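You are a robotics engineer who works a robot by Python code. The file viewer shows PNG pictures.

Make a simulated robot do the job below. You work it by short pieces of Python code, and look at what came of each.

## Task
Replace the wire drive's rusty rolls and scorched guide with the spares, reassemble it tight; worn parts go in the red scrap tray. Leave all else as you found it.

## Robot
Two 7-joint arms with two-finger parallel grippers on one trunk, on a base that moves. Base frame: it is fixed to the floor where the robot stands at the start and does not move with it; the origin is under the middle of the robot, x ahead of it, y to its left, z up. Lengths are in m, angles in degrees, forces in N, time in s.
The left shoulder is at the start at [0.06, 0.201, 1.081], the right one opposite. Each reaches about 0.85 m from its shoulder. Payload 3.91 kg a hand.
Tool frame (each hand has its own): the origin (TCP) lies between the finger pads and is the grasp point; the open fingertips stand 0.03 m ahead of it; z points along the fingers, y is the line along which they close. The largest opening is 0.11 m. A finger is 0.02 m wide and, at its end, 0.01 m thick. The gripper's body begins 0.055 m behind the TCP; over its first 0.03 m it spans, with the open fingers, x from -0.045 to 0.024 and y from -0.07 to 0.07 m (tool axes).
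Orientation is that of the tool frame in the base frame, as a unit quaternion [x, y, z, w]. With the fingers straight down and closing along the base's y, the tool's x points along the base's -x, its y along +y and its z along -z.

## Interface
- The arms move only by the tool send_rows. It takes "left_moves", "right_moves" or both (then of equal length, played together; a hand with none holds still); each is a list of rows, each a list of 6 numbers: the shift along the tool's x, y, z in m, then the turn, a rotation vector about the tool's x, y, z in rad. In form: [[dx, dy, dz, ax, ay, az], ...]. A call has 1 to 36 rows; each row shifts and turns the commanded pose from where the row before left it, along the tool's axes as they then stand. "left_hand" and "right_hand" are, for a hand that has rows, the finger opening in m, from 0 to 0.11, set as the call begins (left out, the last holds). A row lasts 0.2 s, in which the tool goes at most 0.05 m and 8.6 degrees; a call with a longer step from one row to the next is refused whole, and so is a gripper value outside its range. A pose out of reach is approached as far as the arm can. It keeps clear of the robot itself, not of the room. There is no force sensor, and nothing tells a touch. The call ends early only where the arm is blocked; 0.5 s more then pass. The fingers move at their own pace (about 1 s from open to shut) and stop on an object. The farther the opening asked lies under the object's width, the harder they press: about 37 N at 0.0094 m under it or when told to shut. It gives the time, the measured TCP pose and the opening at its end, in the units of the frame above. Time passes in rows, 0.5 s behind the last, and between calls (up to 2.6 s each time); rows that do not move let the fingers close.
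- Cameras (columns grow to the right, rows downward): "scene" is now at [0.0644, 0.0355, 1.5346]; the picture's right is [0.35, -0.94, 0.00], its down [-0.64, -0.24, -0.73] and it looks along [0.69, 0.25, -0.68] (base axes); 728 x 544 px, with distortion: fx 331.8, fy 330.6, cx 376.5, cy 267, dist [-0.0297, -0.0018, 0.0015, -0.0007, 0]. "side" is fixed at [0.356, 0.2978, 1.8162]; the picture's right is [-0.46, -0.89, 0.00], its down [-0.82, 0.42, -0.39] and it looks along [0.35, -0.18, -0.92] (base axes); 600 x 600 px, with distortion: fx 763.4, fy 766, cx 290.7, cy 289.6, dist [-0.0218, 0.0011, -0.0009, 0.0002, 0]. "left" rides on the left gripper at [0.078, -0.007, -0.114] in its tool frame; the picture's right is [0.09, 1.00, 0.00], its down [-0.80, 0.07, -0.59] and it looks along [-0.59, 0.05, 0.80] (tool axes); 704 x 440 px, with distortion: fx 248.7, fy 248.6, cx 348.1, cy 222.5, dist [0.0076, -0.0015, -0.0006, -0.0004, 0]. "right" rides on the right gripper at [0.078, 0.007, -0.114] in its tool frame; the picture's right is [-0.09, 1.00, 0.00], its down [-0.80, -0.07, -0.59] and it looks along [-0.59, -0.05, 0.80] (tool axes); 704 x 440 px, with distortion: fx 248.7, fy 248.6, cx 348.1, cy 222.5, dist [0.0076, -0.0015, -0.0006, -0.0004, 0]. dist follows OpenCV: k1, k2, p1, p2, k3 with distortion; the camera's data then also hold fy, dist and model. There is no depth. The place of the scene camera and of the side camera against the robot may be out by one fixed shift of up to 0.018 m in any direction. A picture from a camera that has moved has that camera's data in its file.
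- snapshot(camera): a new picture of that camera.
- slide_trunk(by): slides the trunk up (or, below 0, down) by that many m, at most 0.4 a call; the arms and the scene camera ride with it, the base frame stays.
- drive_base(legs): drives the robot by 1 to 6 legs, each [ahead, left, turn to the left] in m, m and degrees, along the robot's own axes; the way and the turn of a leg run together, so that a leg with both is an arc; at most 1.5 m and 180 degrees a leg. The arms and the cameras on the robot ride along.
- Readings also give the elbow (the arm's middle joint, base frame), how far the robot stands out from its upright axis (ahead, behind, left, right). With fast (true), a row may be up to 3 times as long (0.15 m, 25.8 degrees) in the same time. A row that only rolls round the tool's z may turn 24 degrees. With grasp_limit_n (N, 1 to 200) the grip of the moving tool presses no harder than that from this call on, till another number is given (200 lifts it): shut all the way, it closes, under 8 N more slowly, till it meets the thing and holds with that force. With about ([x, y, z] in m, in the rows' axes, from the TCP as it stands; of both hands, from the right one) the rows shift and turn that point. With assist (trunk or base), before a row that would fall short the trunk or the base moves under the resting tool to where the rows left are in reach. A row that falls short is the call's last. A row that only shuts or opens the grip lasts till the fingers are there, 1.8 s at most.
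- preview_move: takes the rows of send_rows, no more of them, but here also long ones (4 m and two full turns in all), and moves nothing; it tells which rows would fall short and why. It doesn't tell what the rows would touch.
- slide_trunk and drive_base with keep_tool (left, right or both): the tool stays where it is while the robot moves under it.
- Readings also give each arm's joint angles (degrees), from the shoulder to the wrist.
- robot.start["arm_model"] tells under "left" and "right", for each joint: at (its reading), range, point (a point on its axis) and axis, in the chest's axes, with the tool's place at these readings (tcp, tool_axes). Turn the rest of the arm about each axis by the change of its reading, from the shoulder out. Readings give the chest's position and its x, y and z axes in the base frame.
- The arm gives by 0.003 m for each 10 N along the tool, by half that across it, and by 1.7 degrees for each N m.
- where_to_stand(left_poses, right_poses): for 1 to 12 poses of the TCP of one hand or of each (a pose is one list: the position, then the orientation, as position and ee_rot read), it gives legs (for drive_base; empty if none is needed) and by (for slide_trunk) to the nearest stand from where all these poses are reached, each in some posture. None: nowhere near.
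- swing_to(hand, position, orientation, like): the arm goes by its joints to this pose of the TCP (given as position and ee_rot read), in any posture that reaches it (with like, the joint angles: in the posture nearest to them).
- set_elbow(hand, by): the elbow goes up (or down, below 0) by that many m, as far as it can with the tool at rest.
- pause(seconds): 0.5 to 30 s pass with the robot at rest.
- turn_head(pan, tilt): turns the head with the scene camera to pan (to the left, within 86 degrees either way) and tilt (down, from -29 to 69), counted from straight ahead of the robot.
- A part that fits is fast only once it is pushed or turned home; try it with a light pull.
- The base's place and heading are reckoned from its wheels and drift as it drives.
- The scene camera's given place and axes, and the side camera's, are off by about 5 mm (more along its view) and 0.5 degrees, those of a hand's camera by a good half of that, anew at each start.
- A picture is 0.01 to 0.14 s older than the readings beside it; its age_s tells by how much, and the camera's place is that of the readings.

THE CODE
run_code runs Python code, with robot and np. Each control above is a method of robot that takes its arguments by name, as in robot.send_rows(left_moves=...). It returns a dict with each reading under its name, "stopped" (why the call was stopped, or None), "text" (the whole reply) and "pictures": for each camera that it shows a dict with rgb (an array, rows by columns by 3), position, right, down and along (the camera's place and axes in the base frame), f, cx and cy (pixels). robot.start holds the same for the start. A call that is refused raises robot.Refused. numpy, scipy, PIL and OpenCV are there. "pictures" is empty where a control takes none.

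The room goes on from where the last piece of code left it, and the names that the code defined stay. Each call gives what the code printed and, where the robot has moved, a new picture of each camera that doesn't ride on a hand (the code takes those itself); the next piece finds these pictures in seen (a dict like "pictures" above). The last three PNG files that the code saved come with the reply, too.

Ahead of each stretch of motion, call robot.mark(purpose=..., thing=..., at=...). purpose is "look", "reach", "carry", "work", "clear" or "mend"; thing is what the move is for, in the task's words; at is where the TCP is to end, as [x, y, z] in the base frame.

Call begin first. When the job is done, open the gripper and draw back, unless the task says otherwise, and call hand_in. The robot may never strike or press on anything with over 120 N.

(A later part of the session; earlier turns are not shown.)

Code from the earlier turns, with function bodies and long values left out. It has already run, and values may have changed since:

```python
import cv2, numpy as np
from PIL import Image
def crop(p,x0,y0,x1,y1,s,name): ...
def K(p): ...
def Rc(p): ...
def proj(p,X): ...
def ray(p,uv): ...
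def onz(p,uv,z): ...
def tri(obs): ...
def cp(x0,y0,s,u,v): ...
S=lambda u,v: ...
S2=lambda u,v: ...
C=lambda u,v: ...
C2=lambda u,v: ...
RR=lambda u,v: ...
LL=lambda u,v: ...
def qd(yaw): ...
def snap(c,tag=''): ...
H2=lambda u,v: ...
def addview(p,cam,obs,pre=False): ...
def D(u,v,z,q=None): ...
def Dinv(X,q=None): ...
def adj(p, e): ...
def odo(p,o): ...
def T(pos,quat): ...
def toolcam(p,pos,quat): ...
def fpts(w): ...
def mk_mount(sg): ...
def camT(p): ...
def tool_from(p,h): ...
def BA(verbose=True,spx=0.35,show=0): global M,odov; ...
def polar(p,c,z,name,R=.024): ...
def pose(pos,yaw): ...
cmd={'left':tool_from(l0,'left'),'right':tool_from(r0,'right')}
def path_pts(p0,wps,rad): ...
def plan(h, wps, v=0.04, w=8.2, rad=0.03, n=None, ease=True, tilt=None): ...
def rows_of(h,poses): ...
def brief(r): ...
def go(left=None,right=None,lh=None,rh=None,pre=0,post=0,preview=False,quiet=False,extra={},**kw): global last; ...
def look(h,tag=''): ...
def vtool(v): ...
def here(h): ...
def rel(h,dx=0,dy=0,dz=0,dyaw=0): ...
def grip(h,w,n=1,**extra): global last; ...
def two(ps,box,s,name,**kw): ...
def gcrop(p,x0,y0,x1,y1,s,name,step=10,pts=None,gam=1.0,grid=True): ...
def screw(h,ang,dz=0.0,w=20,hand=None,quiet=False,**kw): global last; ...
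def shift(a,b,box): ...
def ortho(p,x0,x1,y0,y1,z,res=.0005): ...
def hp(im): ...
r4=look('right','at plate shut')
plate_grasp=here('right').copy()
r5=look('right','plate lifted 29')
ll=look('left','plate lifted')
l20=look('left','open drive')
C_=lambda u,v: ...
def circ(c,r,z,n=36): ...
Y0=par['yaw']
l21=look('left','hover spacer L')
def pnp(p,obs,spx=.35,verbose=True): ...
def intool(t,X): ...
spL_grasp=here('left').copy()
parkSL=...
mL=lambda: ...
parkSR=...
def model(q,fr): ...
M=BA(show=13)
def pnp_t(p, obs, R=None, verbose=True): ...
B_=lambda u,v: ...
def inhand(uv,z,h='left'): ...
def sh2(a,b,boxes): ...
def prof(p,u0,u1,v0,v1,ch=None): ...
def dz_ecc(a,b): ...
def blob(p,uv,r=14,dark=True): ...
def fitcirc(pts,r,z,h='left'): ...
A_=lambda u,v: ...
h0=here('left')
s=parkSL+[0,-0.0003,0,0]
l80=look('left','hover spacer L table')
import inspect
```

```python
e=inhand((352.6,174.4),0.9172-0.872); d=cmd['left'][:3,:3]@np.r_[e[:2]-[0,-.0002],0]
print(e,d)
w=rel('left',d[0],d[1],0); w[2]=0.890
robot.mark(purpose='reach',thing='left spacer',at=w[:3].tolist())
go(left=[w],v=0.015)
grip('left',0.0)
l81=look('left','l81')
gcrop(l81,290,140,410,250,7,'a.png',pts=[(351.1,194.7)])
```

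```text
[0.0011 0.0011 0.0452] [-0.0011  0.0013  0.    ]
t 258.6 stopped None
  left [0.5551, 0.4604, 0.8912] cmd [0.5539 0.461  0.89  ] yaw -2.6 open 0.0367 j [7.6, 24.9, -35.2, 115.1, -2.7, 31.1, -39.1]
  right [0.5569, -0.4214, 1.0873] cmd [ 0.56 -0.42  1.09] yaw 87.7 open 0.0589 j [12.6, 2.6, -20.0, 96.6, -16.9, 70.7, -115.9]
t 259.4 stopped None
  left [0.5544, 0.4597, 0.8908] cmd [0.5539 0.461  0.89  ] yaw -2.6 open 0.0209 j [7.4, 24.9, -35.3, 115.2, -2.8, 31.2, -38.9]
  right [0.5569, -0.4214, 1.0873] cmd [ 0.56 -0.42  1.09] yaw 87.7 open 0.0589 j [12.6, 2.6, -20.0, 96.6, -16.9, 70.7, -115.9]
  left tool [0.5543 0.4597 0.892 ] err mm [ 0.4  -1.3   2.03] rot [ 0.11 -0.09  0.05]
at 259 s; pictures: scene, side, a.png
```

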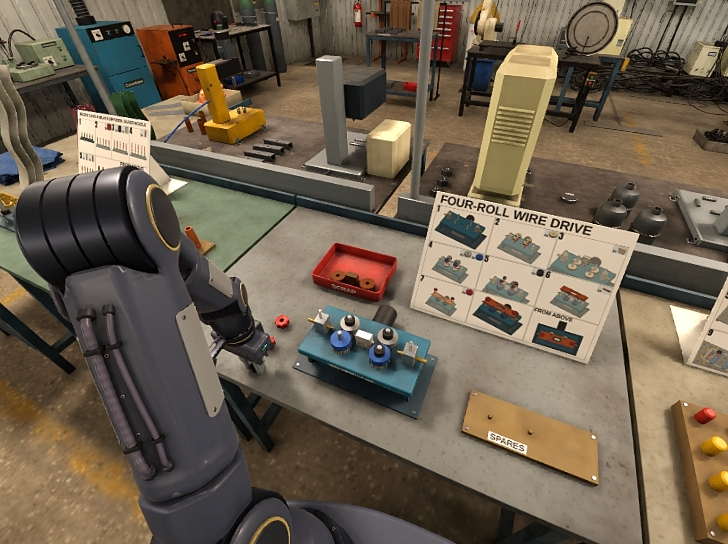

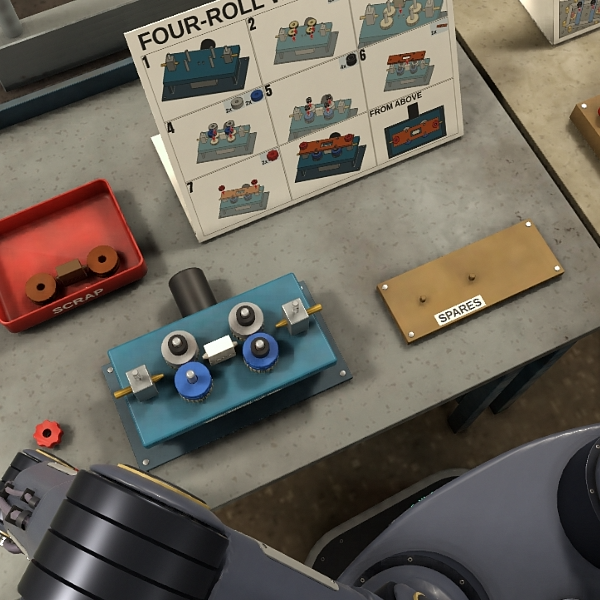

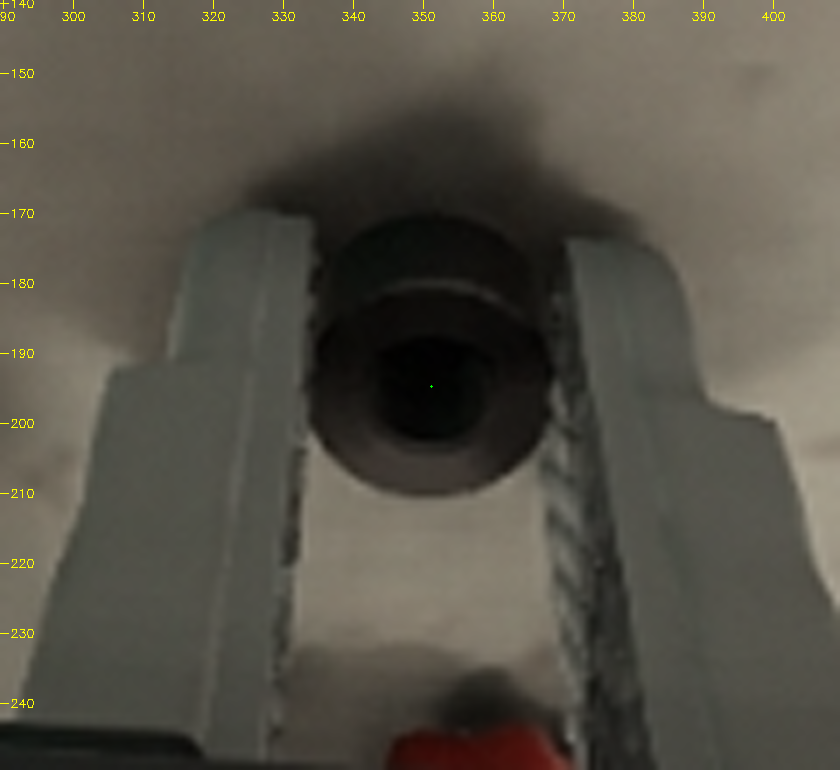

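```python
tg=M['tFL'][:2]+[0.0006,0.002]
h0=here('left')
robot.mark(purpose='carry',thing='left spacer',at=[tg[0],tg[1],0.9875])
go(left=[[h0[0],h0[1],1.00,Y0],[h0[0]+.012,h0[1]-.04,1.055,Y0],[tg[0],tg[1],1.055,Y0],[tg[0],tg[1],1.017,Y0]],v=0.04,rad=0.025)
l82=look('left','l82')
ks=['tFR','tBR','tBL','studL','oLFL','oLFR','boltFL']
pp=proj(l82['pc'],[M[k] for k in ks]);print(dict(zip(ks,pp.round(1).tolist())))
gcrop(l82,200,90,500,270,5,'a.png',pts=pp,gam=.8)
```

```text
t 262.1 stopped None
  left [0.6348, 0.2809, 1.0185] cmd [0.6339 0.2832 1.017 ] yaw -2.6 open 0.0209 j [-23.1, 17.5, -25.4, 108.3, -15.3, 56.1, 4.7]
  right [0.5568, -0.4218, 1.0872] cmd [ 0.56 -0.42  1.09] yaw 87.7 open 0.0589 j [12.6, 2.5, -20.0, 96.6, -16.9, 70.7, -116.0]
  left tool [0.6341 0.281  1.0209] err mm [ 0.17 -2.29  3.9 ] rot [ 0.21 -0.14  0.08]
{'tFR': [218.5, 167.1], 'tBR': [231.1, 220.6], 'tBL': [345.7, 228.4], 'studL': [429.3, 224.5], 'oLFL': [440.7, 191.1], 'oLFR': [409.7, 188.7], 'boltFL': [449.3, 89.6]}
at 262 s; pictures: scene, side, a.png
```

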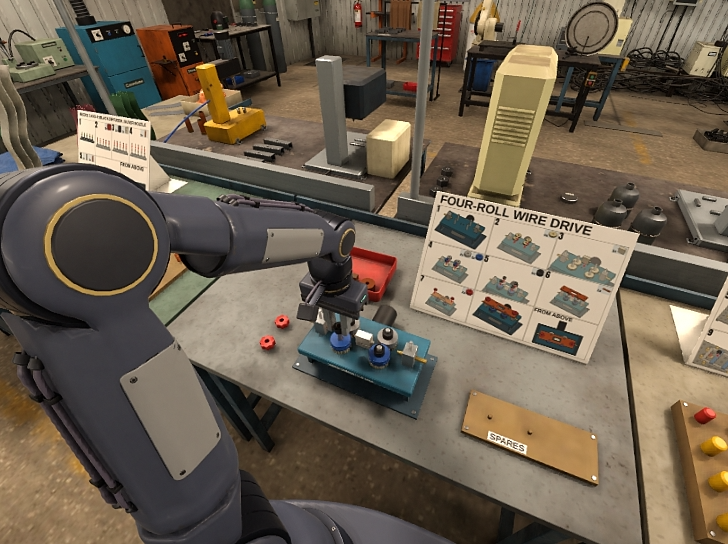

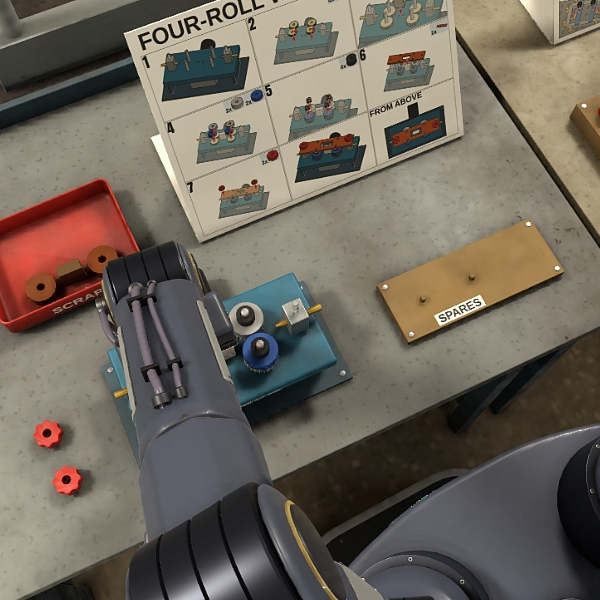

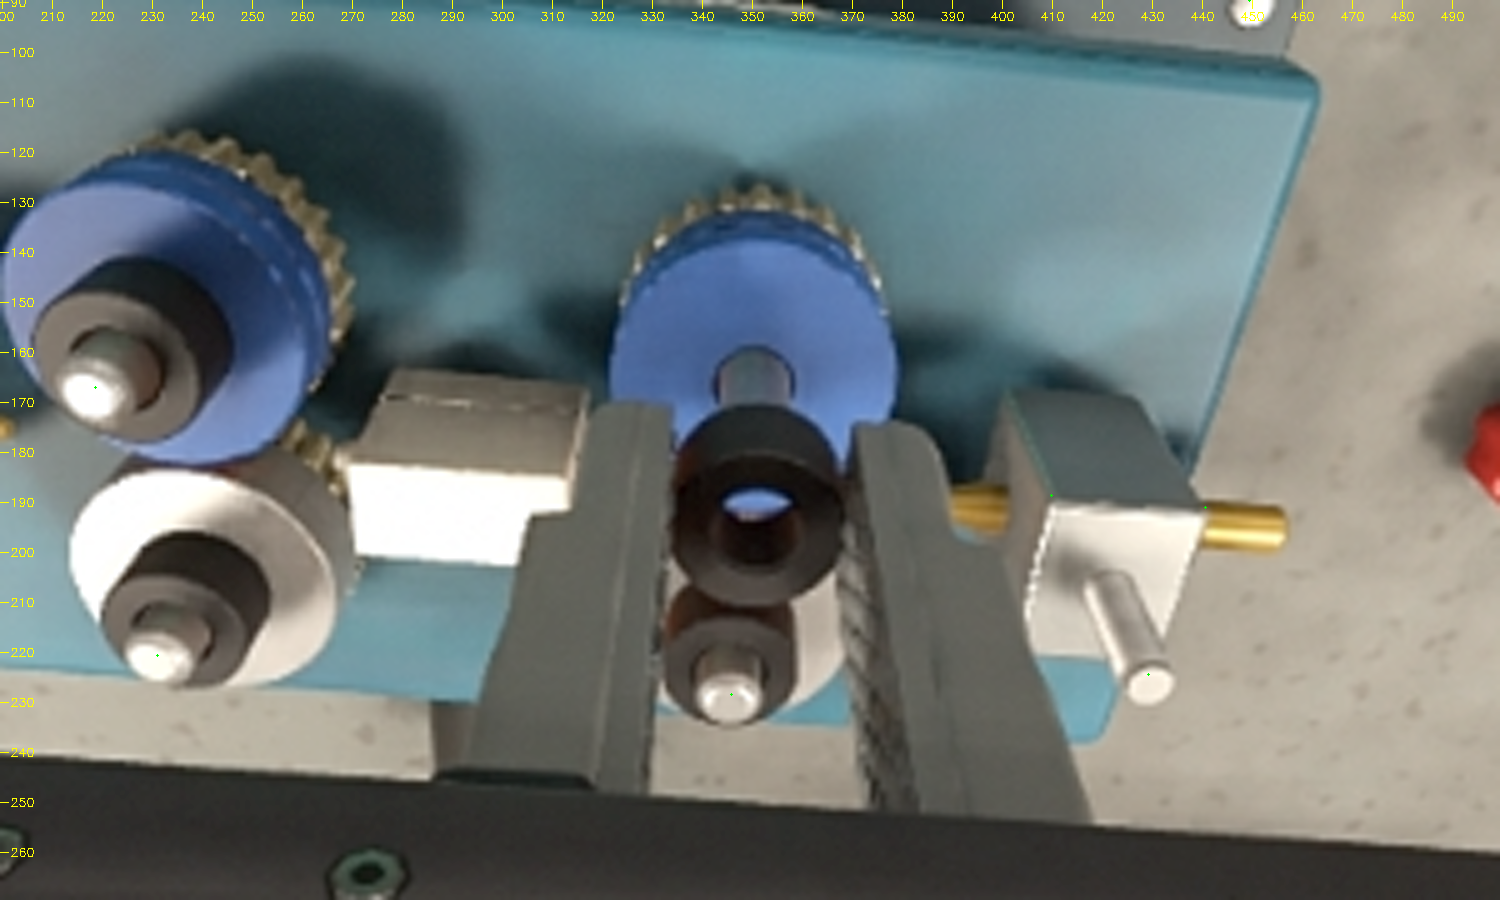

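```python
c=lambda u,v:cp(200,90,5,u,v)
obs={'tFR':c(89,397),'tBR':c(152,662),'tBL':c(728,703),'studL':c(1150,684),'oLFL':c(1205,513),'oLFR':c(1052,504),'boltFL':c(1251,7)}
t=pnp(l82,obs)
hole=inhand((351.1,194.7),0.0195)
e=intool(t,M['tFL']);print('pin in tool',e,'hole',hole,'diff',(e-hole)*1000)
t2=pnp_t(l82,obs);e2=intool(t2,M['tFL']);print((e2-hole)*1000)
gcrop(l82,310,140,400,240,9,'a.png',pts=[(351.1,194.7),*proj(l82['pc'],[M['tFL'],[*M['tFL'][:2],0.9585]])],gam=.6)
```

```text
pnp rms 0.26 tool [0.6337 0.2812 1.0194] -cmd mm [-0.25 -2.07  2.43] rot [ 0.19 -0.06  0.11]
pin in tool [ 0.0004 -0.0001  0.0388] hole [ 0.     -0.0002  0.0195] diff [ 0.3815  0.1222 19.299 ]
tool [0.6338 0.2814 1.0193] -cmd [-0.18 -1.88  2.31] [ 0.06 -0.03  0.02] res 0.54
[ 0.4343  0.0064 19.1749]
at 262 s; pictures: a.png
```

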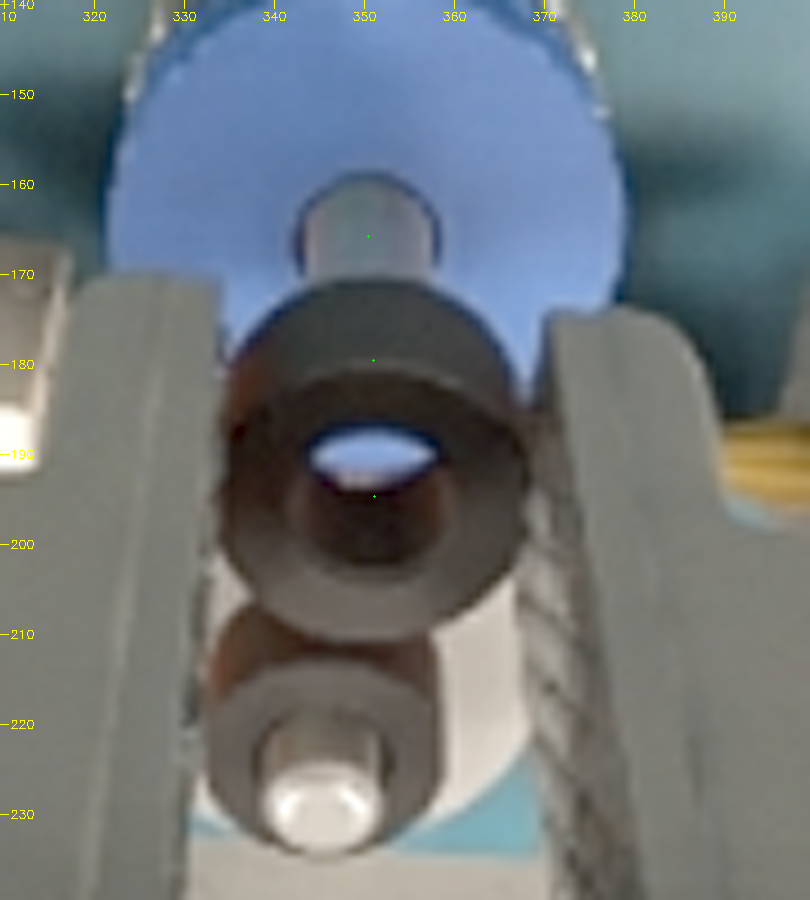

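```python
dd=cmd['left'][:3,:3]@np.r_[(e-hole)[:2]*0.7,0]
w1=rel('left',dd[0],dd[1],-0.002);w2=w1.copy();w2[2]=1.006
go(left=[w1,w2],v=0.005,rad=0.0005)
l83=look('left','l83')
gcrop(l83,310,140,400,240,9,'a.png',gam=.6)
```

```text
t 263.3 stopped None
  left [0.6339, 0.2809, 1.0073] cmd [0.6337 0.2833 1.006 ] yaw -2.6 open 0.0209 j [-22.3, 18.7, -25.4, 109.1, -15.1, 54.1, 4.3]
  right [0.5568, -0.4219, 1.0871] cmd [ 0.56 -0.42  1.09] yaw 87.7 open 0.0589 j [12.6, 2.6, -20.0, 96.5, -16.9, 70.7, -115.9]
  left tool [0.6328 0.2811 1.0081] err mm [-0.88 -2.26  2.1 ] rot [ 0.04  0.07 -0.1 ]
at 263 s; pictures: scene, side, a.png
```

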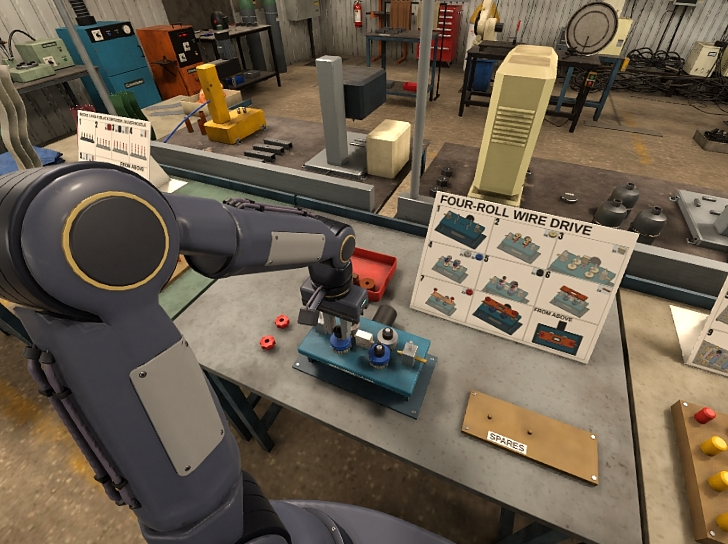

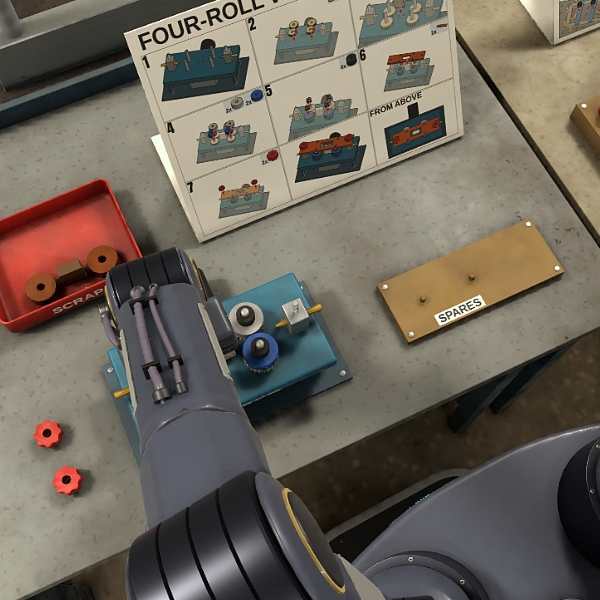

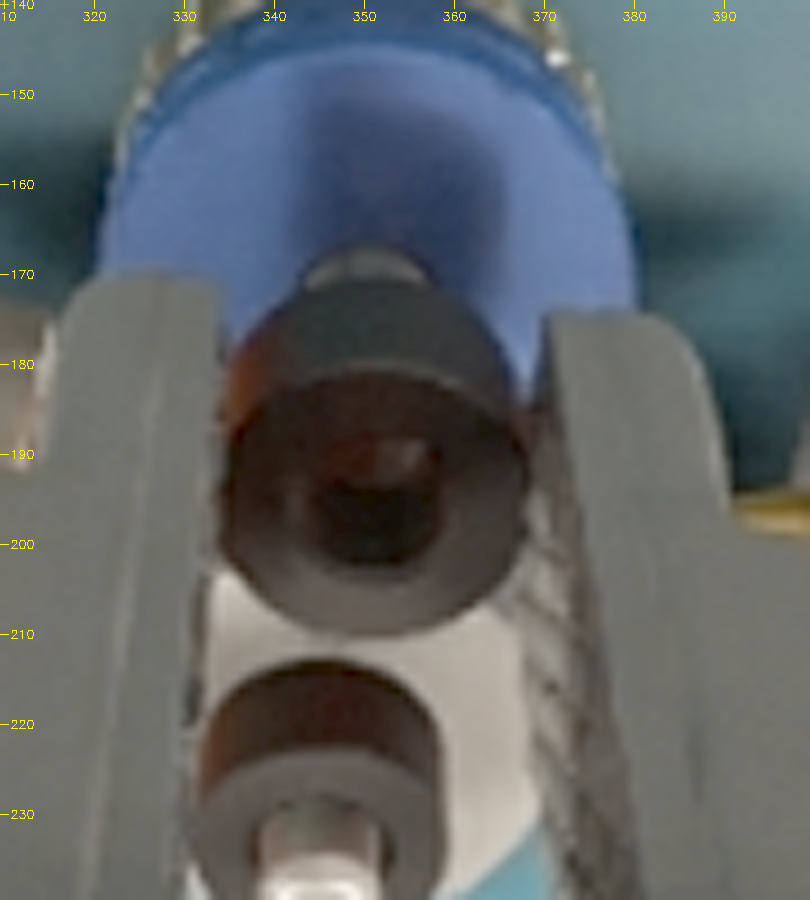

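```python
w=here('left');w[2]=0.9875
go(left=[w],v=0.008)
l84=look('left','l84')
gcrop(l84,200,90,500,270,5,'a.png',gam=.7)
```

```text
t 264.4 stopped None
  left [0.6345, 0.2823, 0.9924] cmd [0.6337 0.2833 0.9875] yaw -2.6 open 0.0209 j [-21.1, 20.5, -25.4, 110.2, -14.8, 51.0, 3.9]
  right [0.5567, -0.4214, 1.0891] cmd [ 0.56 -0.42  1.09] yaw 87.7 open 0.0589 j [12.6, 2.6, -20.0, 96.5, -16.9, 70.7, -115.9]
  left tool [0.6343 0.2806 0.9919] err mm [ 0.63 -2.73  4.38] rot [ 0.11  0.02 -0.03]
at 264 s; pictures: scene, side, a.png
```

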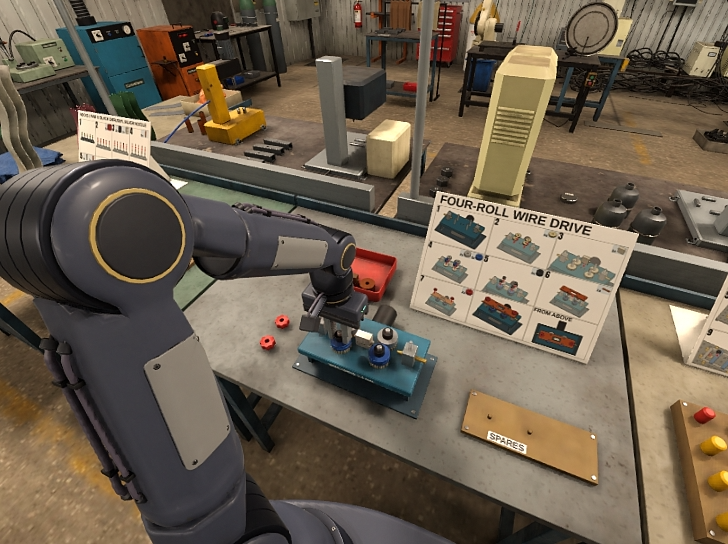

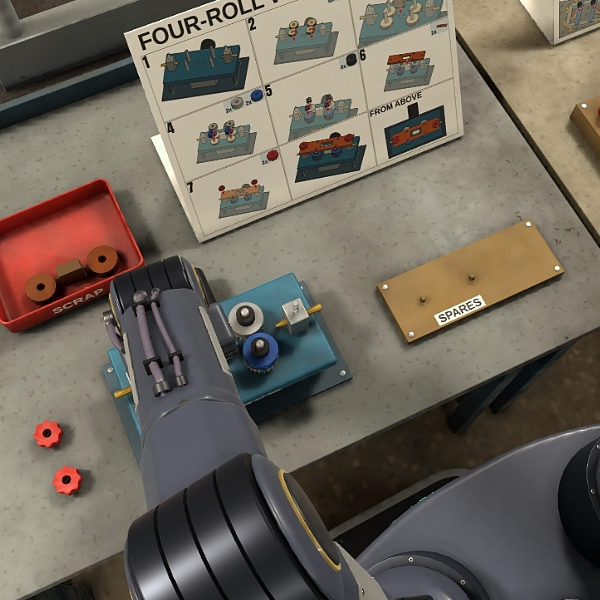

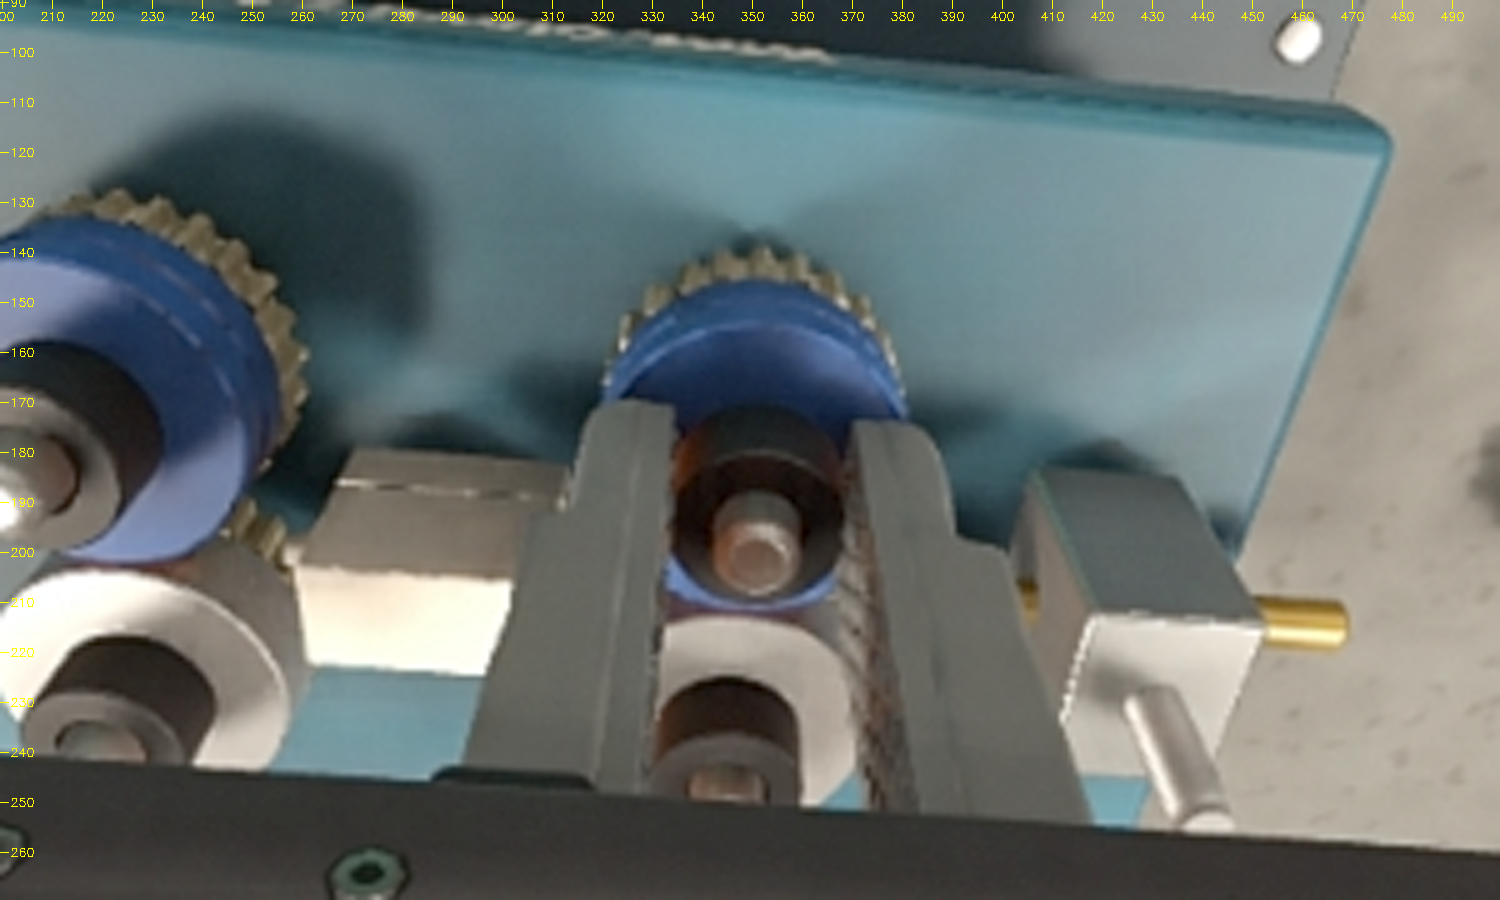

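```python
robot.mark(purpose='clear',thing='left spacer',at=[*here('left')[:2].tolist(),1.045])
go(left=[rel('left',0,0,0.003)],quiet=True)
grip('left',0.037)
w=here('left');w[2]=1.045
go(left=[w],v=0.025)
l85=look('left','l85')
gcrop(l85,170,70,520,260,4,'a.png',gam=.7)
gcrop(l21,170,70,520,260,4,'b.png',gam=.7);print(l21['cmd'][:3,3],l20['cmd'][:3,3])
```

```text
t 266.2 stopped None
  left [0.6347, 0.2828, 0.991] cmd [0.6337 0.2833 0.9905] yaw -2.6 open 0.0369 j [-21.1, 20.6, -25.4, 110.1, -14.9, 51.1, 3.9]
  right [0.5571, -0.421, 1.0891] cmd [ 0.56 -0.42  1.09] yaw 87.7 open 0.0589 j [12.6, 2.5, -20.0, 96.6, -16.9, 70.8, -115.9]
t 267.5 stopped None
  left [0.6338, 0.2817, 1.0455] cmd [0.6337 0.2833 1.045 ] yaw -2.6 open 0.0369 j [-24.3, 14.9, -24.8, 105.9, -16.0, 61.6, 5.3]
  right [0.5572, -0.421, 1.089] cmd [ 0.56 -0.42  1.09] yaw 87.7 open 0.0589 j [12.6, 2.6, -20.0, 96.5, -16.9, 70.8, -115.9]
  left tool [0.6334 0.2829 1.0464] err mm [-0.31 -0.44  1.43] rot [ 0.2   0.14 -0.02]
[0.633  0.2829 1.018 ] [0.615 0.47  1.05 ]
at 267 s; pictures: scene, side, a.png, b.png
```

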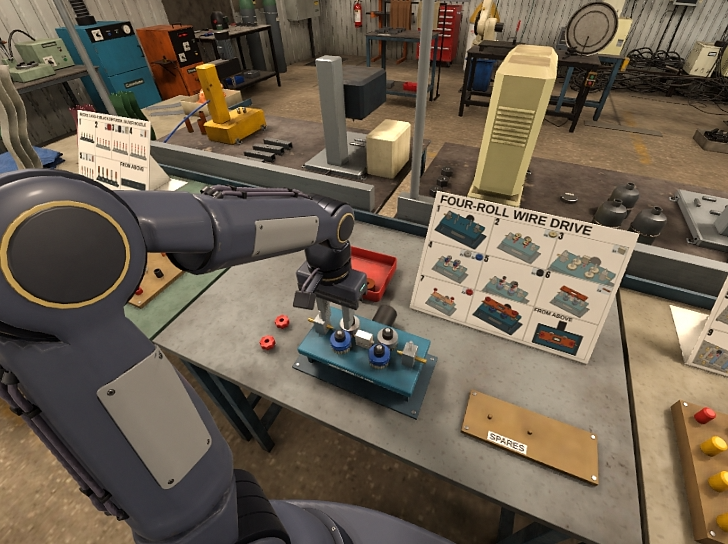

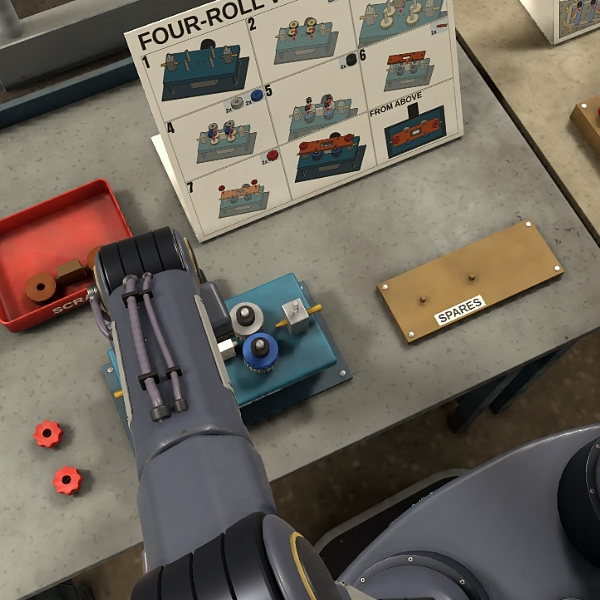

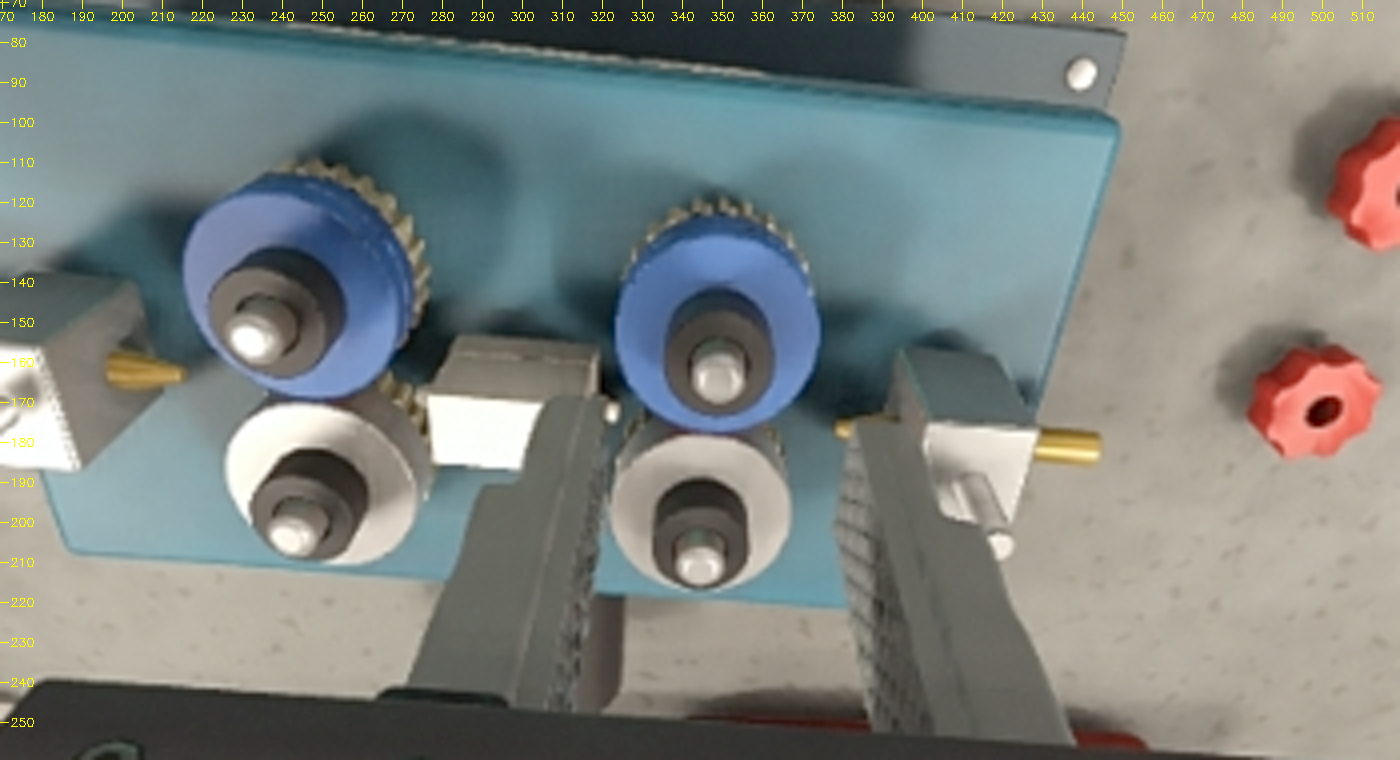

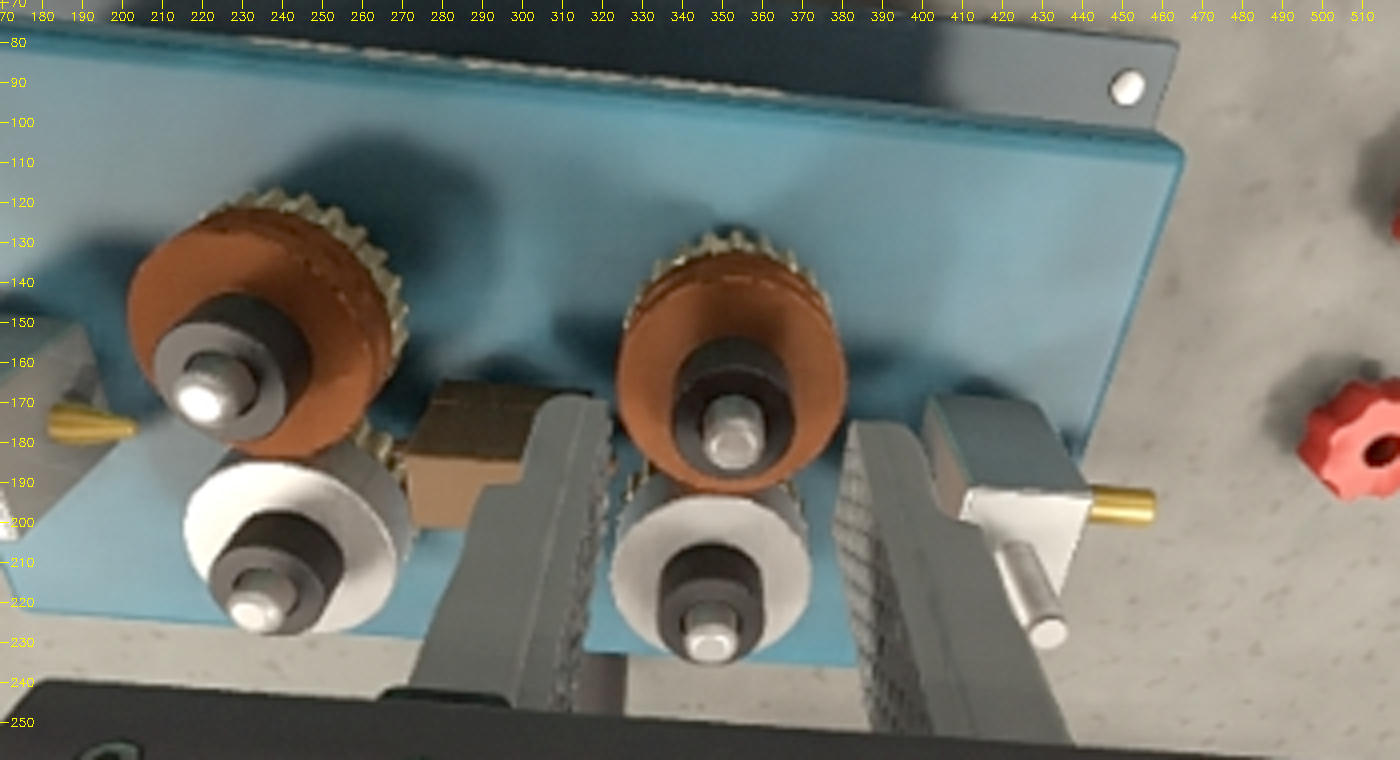

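```python
r7=look('right','r7')
Image.fromarray(np.vstack([r5['rgb'],r7['rgb']])).save('a.png')
gcrop(r5,200,0,520,300,4,'b.png',gam=.8)
print(r5['cmd'][:3,3],r5['tool'][:3,3],r4['cmd'][:3,3],r4['tool'][:3,3],plate_grasp)
print(robot.start.keys())
```

```text
right tool [ 0.5595 -0.4208  1.087 ] err mm [-0.45 -0.78 -2.97] rot [-0.12  0.08 -0.04]
[0.6545 0.2397 1.022 ] [0.6542 0.2387 1.023 ] [0.6545 0.2397 0.993 ] [0.654  0.237  0.9951] [ 0.6545  0.2397  0.993  87.7377]
dict_keys(['stopped', 'text', 'time_s', 'left_position', 'left_ee_rot', 'left_opening', 'left_joint angles', 'left_elbow', 'right_position', 'right_ee_rot', 'right_opening', 'right_joint angles', 'right_elbow', 'trunk travel left (down, up)', 'robot x, y, heading', 'stands out', 'chest position', 'chest axes', 'head pan, tilt', 'pictures', 'arm_model'])
at 267 s; pictures: a.png, b.png
```

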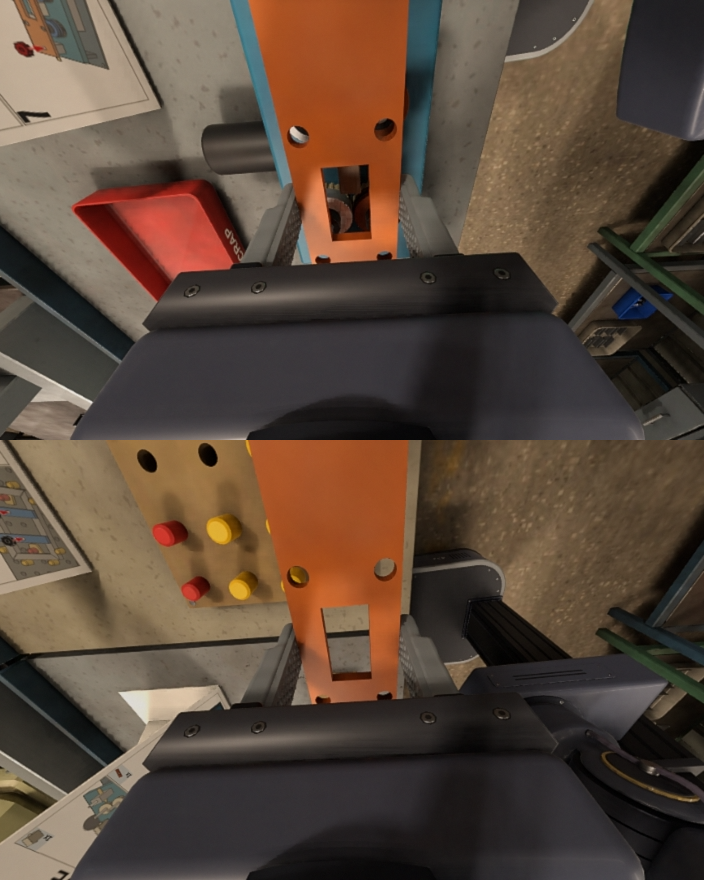

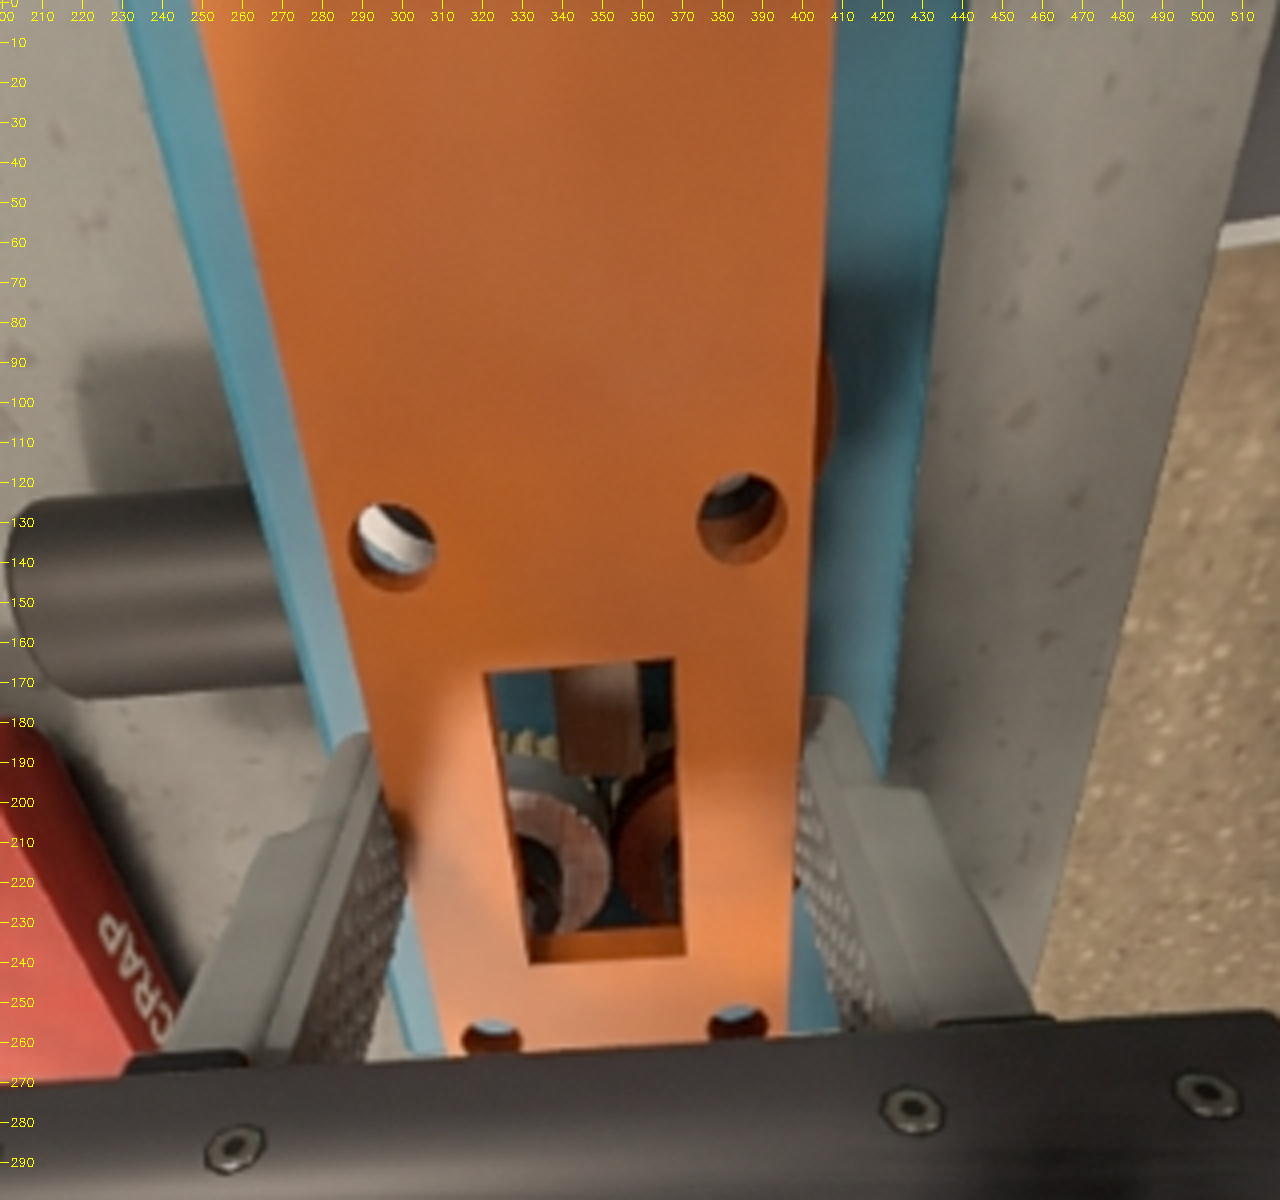

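```python
two([r5,r7],(270,105,420,270),5,'a.png',gam=.8)
two([r4,r5],(270,105,420,270),5,'b.png',gam=.8)
print(sh2(r5,r7,[(230,240,290,300),(400,250,520,290)]))
```

```text
[[-6.199999809265137, 1.899999976158142, 0.6700000166893005], [-0.5199999809265137, -0.47999998927116394, 0.4399999976158142]]
at 267 s; pictures: a.png, b.png
```

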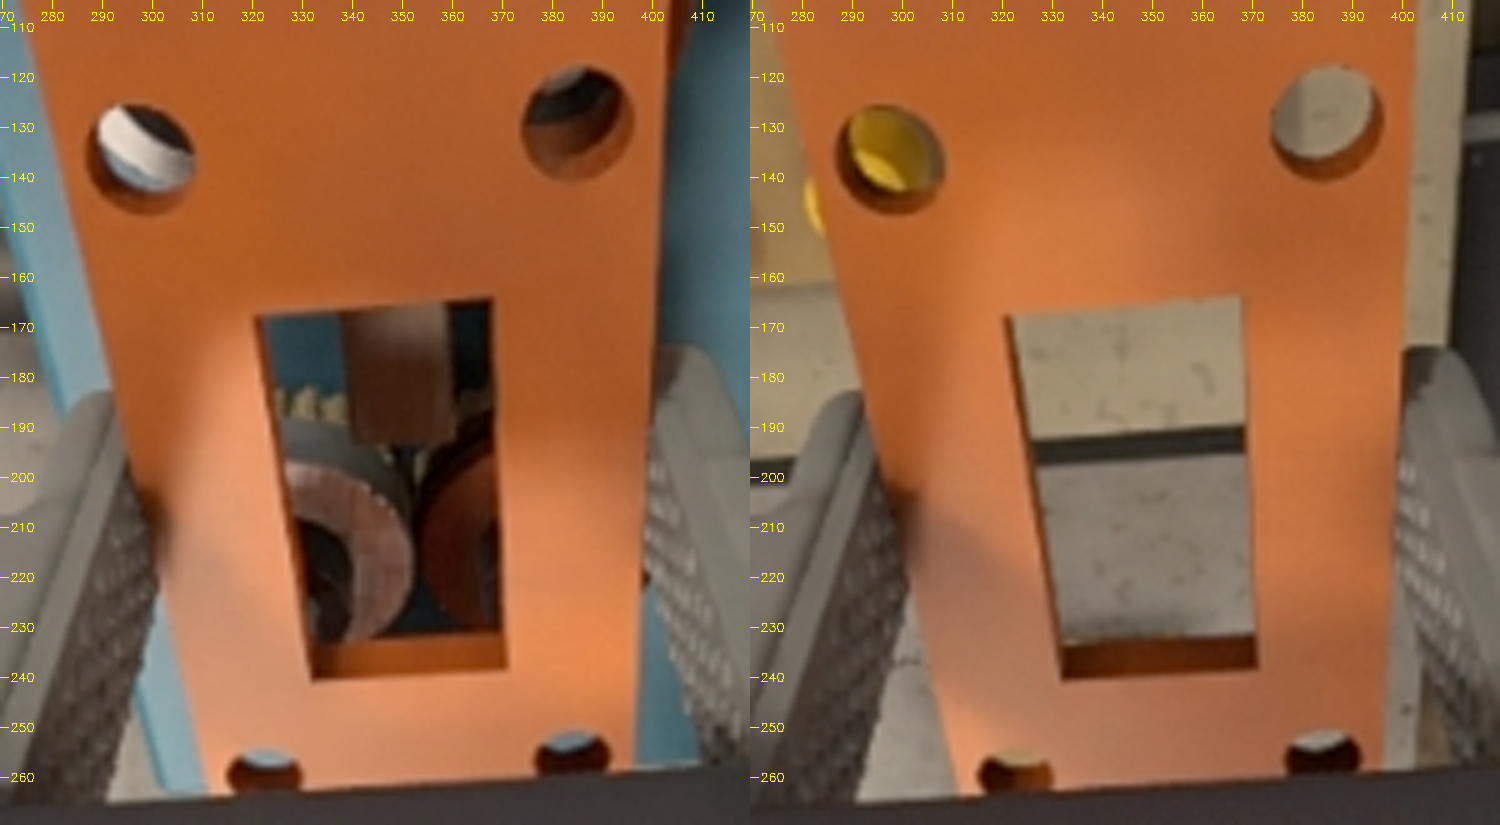

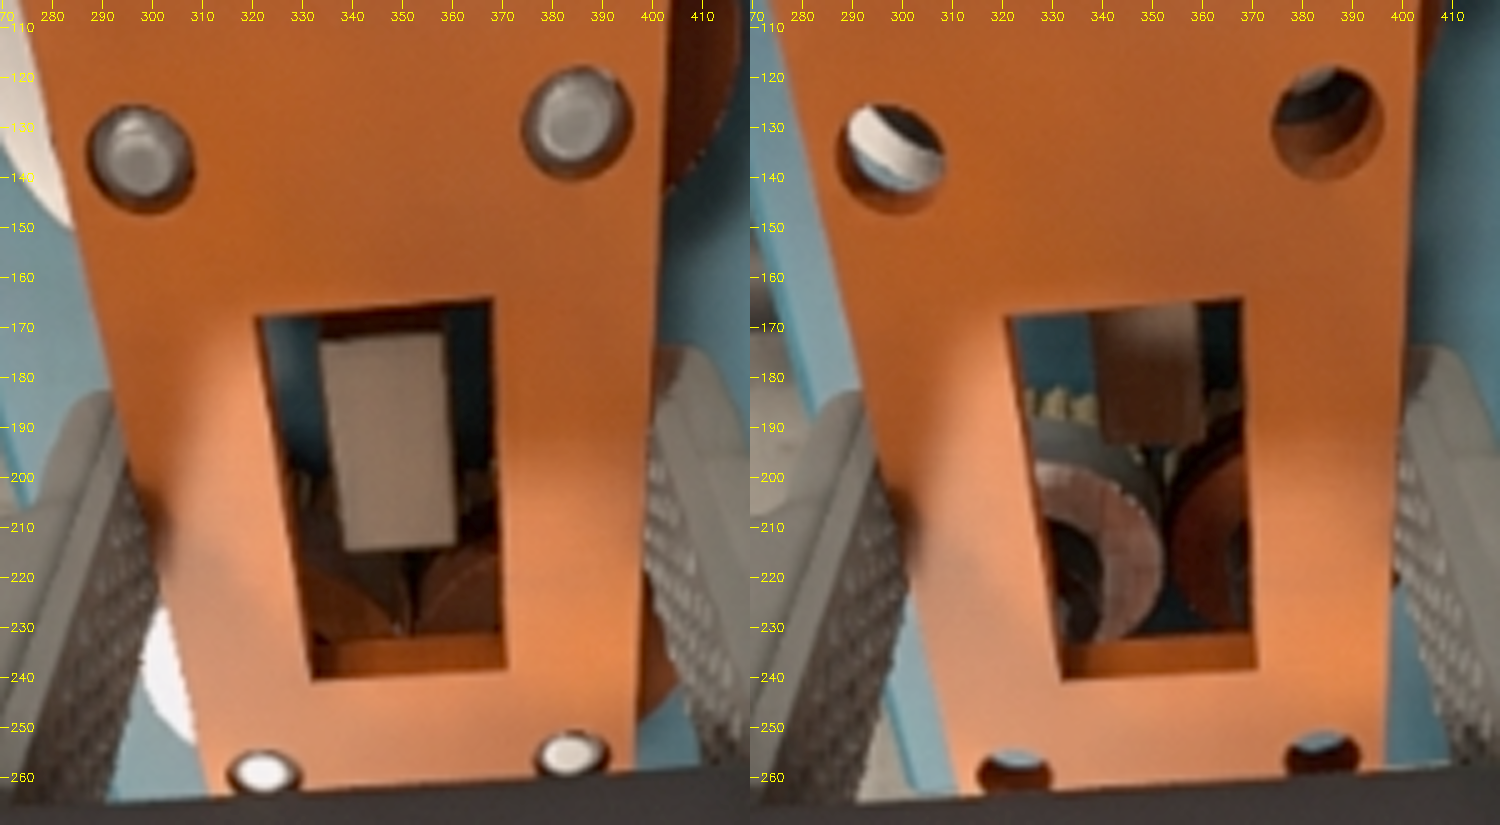

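```python
print(ll['cmd'][:3,3],ll['tool'][:3,3])
Image.fromarray(ll['rgb']).save('a.png')
pg=plate_grasp
WR=[[0.60,-0.15,1.09,pg[3]],[pg[0],pg[1],1.075,pg[3]],[pg[0],pg[1],1.022,pg[3]]]
WL=[[0.64,0.31,1.055,Y0],[0.68,0.47,1.05,2.0]]
go(left=WL,right=WR,v=0.04,preview=True)
print(len(plan('left',WL)[0]),len(plan('right',WR)[0]))
```

```text
[0.615 0.47  1.05 ] [0.6152 0.4675 1.0502]
every row is in reach
7 20
at 267 s; pictures: scene, side, a.png
```

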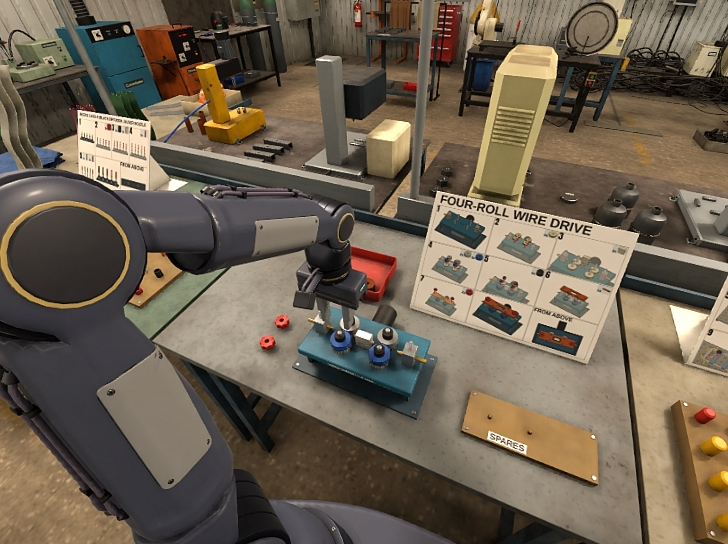

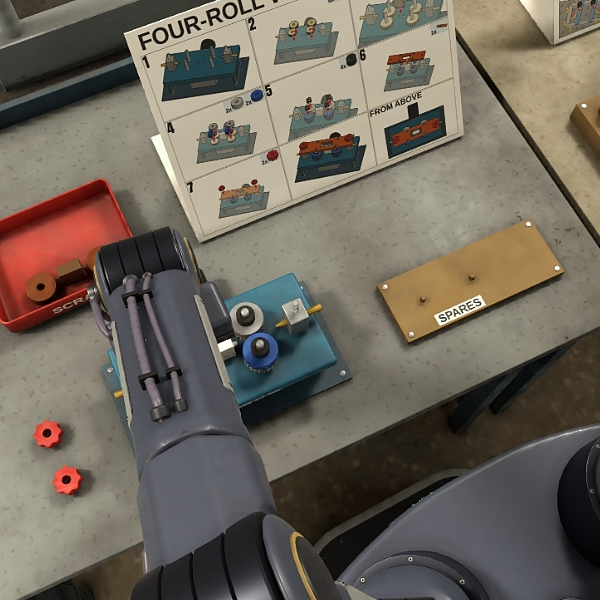

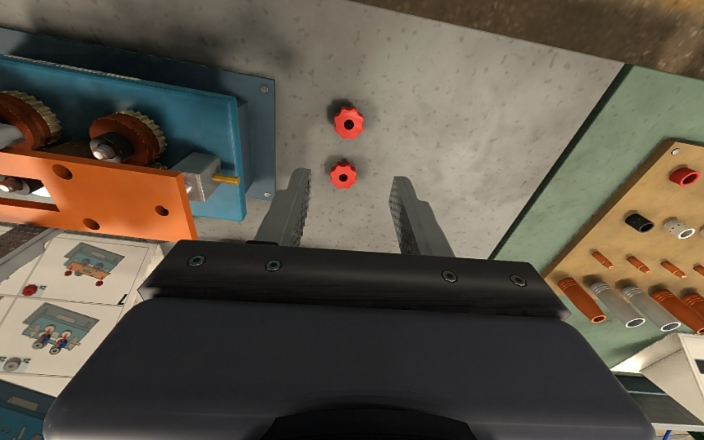

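```python
WL=[[0.632,0.31,1.055,Y0],[0.615,0.47,1.05,2.0]]
robot.mark(purpose='carry',thing='cover plate',at=list(map(float,pg[:3])))
go(left=WL,right=WR,lh=0.05,v=0.04,rad=0.03)
r8=look('right','r8');l86=look('left','l86')
two([r5,r8],(190,0,460,270),3,'a.png',gam=.8)
two([ll,l86],(60,70,290,260),4,'b.png',gam=.8)
```

```text
t 272.7 stopped None
  left [0.6153, 0.4671, 1.0516] cmd [0.615 0.47  1.05 ] yaw 2.0 open 0.05 j [-5.6, 13.2, -35.8, 95.3, -10.9, 64.1, -23.3]
  right [0.6518, 0.2386, 1.0232] cmd [0.6545 0.2397 1.022 ] yaw 87.7 open 0.0589 j [-44.6, 61.4, 9.0, 59.9, -21.3, 75.9, -29.2]
  right tool [0.6544 0.2382 1.0229] err mm [-0.12 -1.41  0.85] rot [-0.02  0.1   0.12]
  left tool [0.6136 0.4681 1.0523] err mm [-1.43 -1.93  2.33] rot [ 0.04 -0.16 -0.23]
at 273 s; pictures: scene, side, a.png, b.png
```

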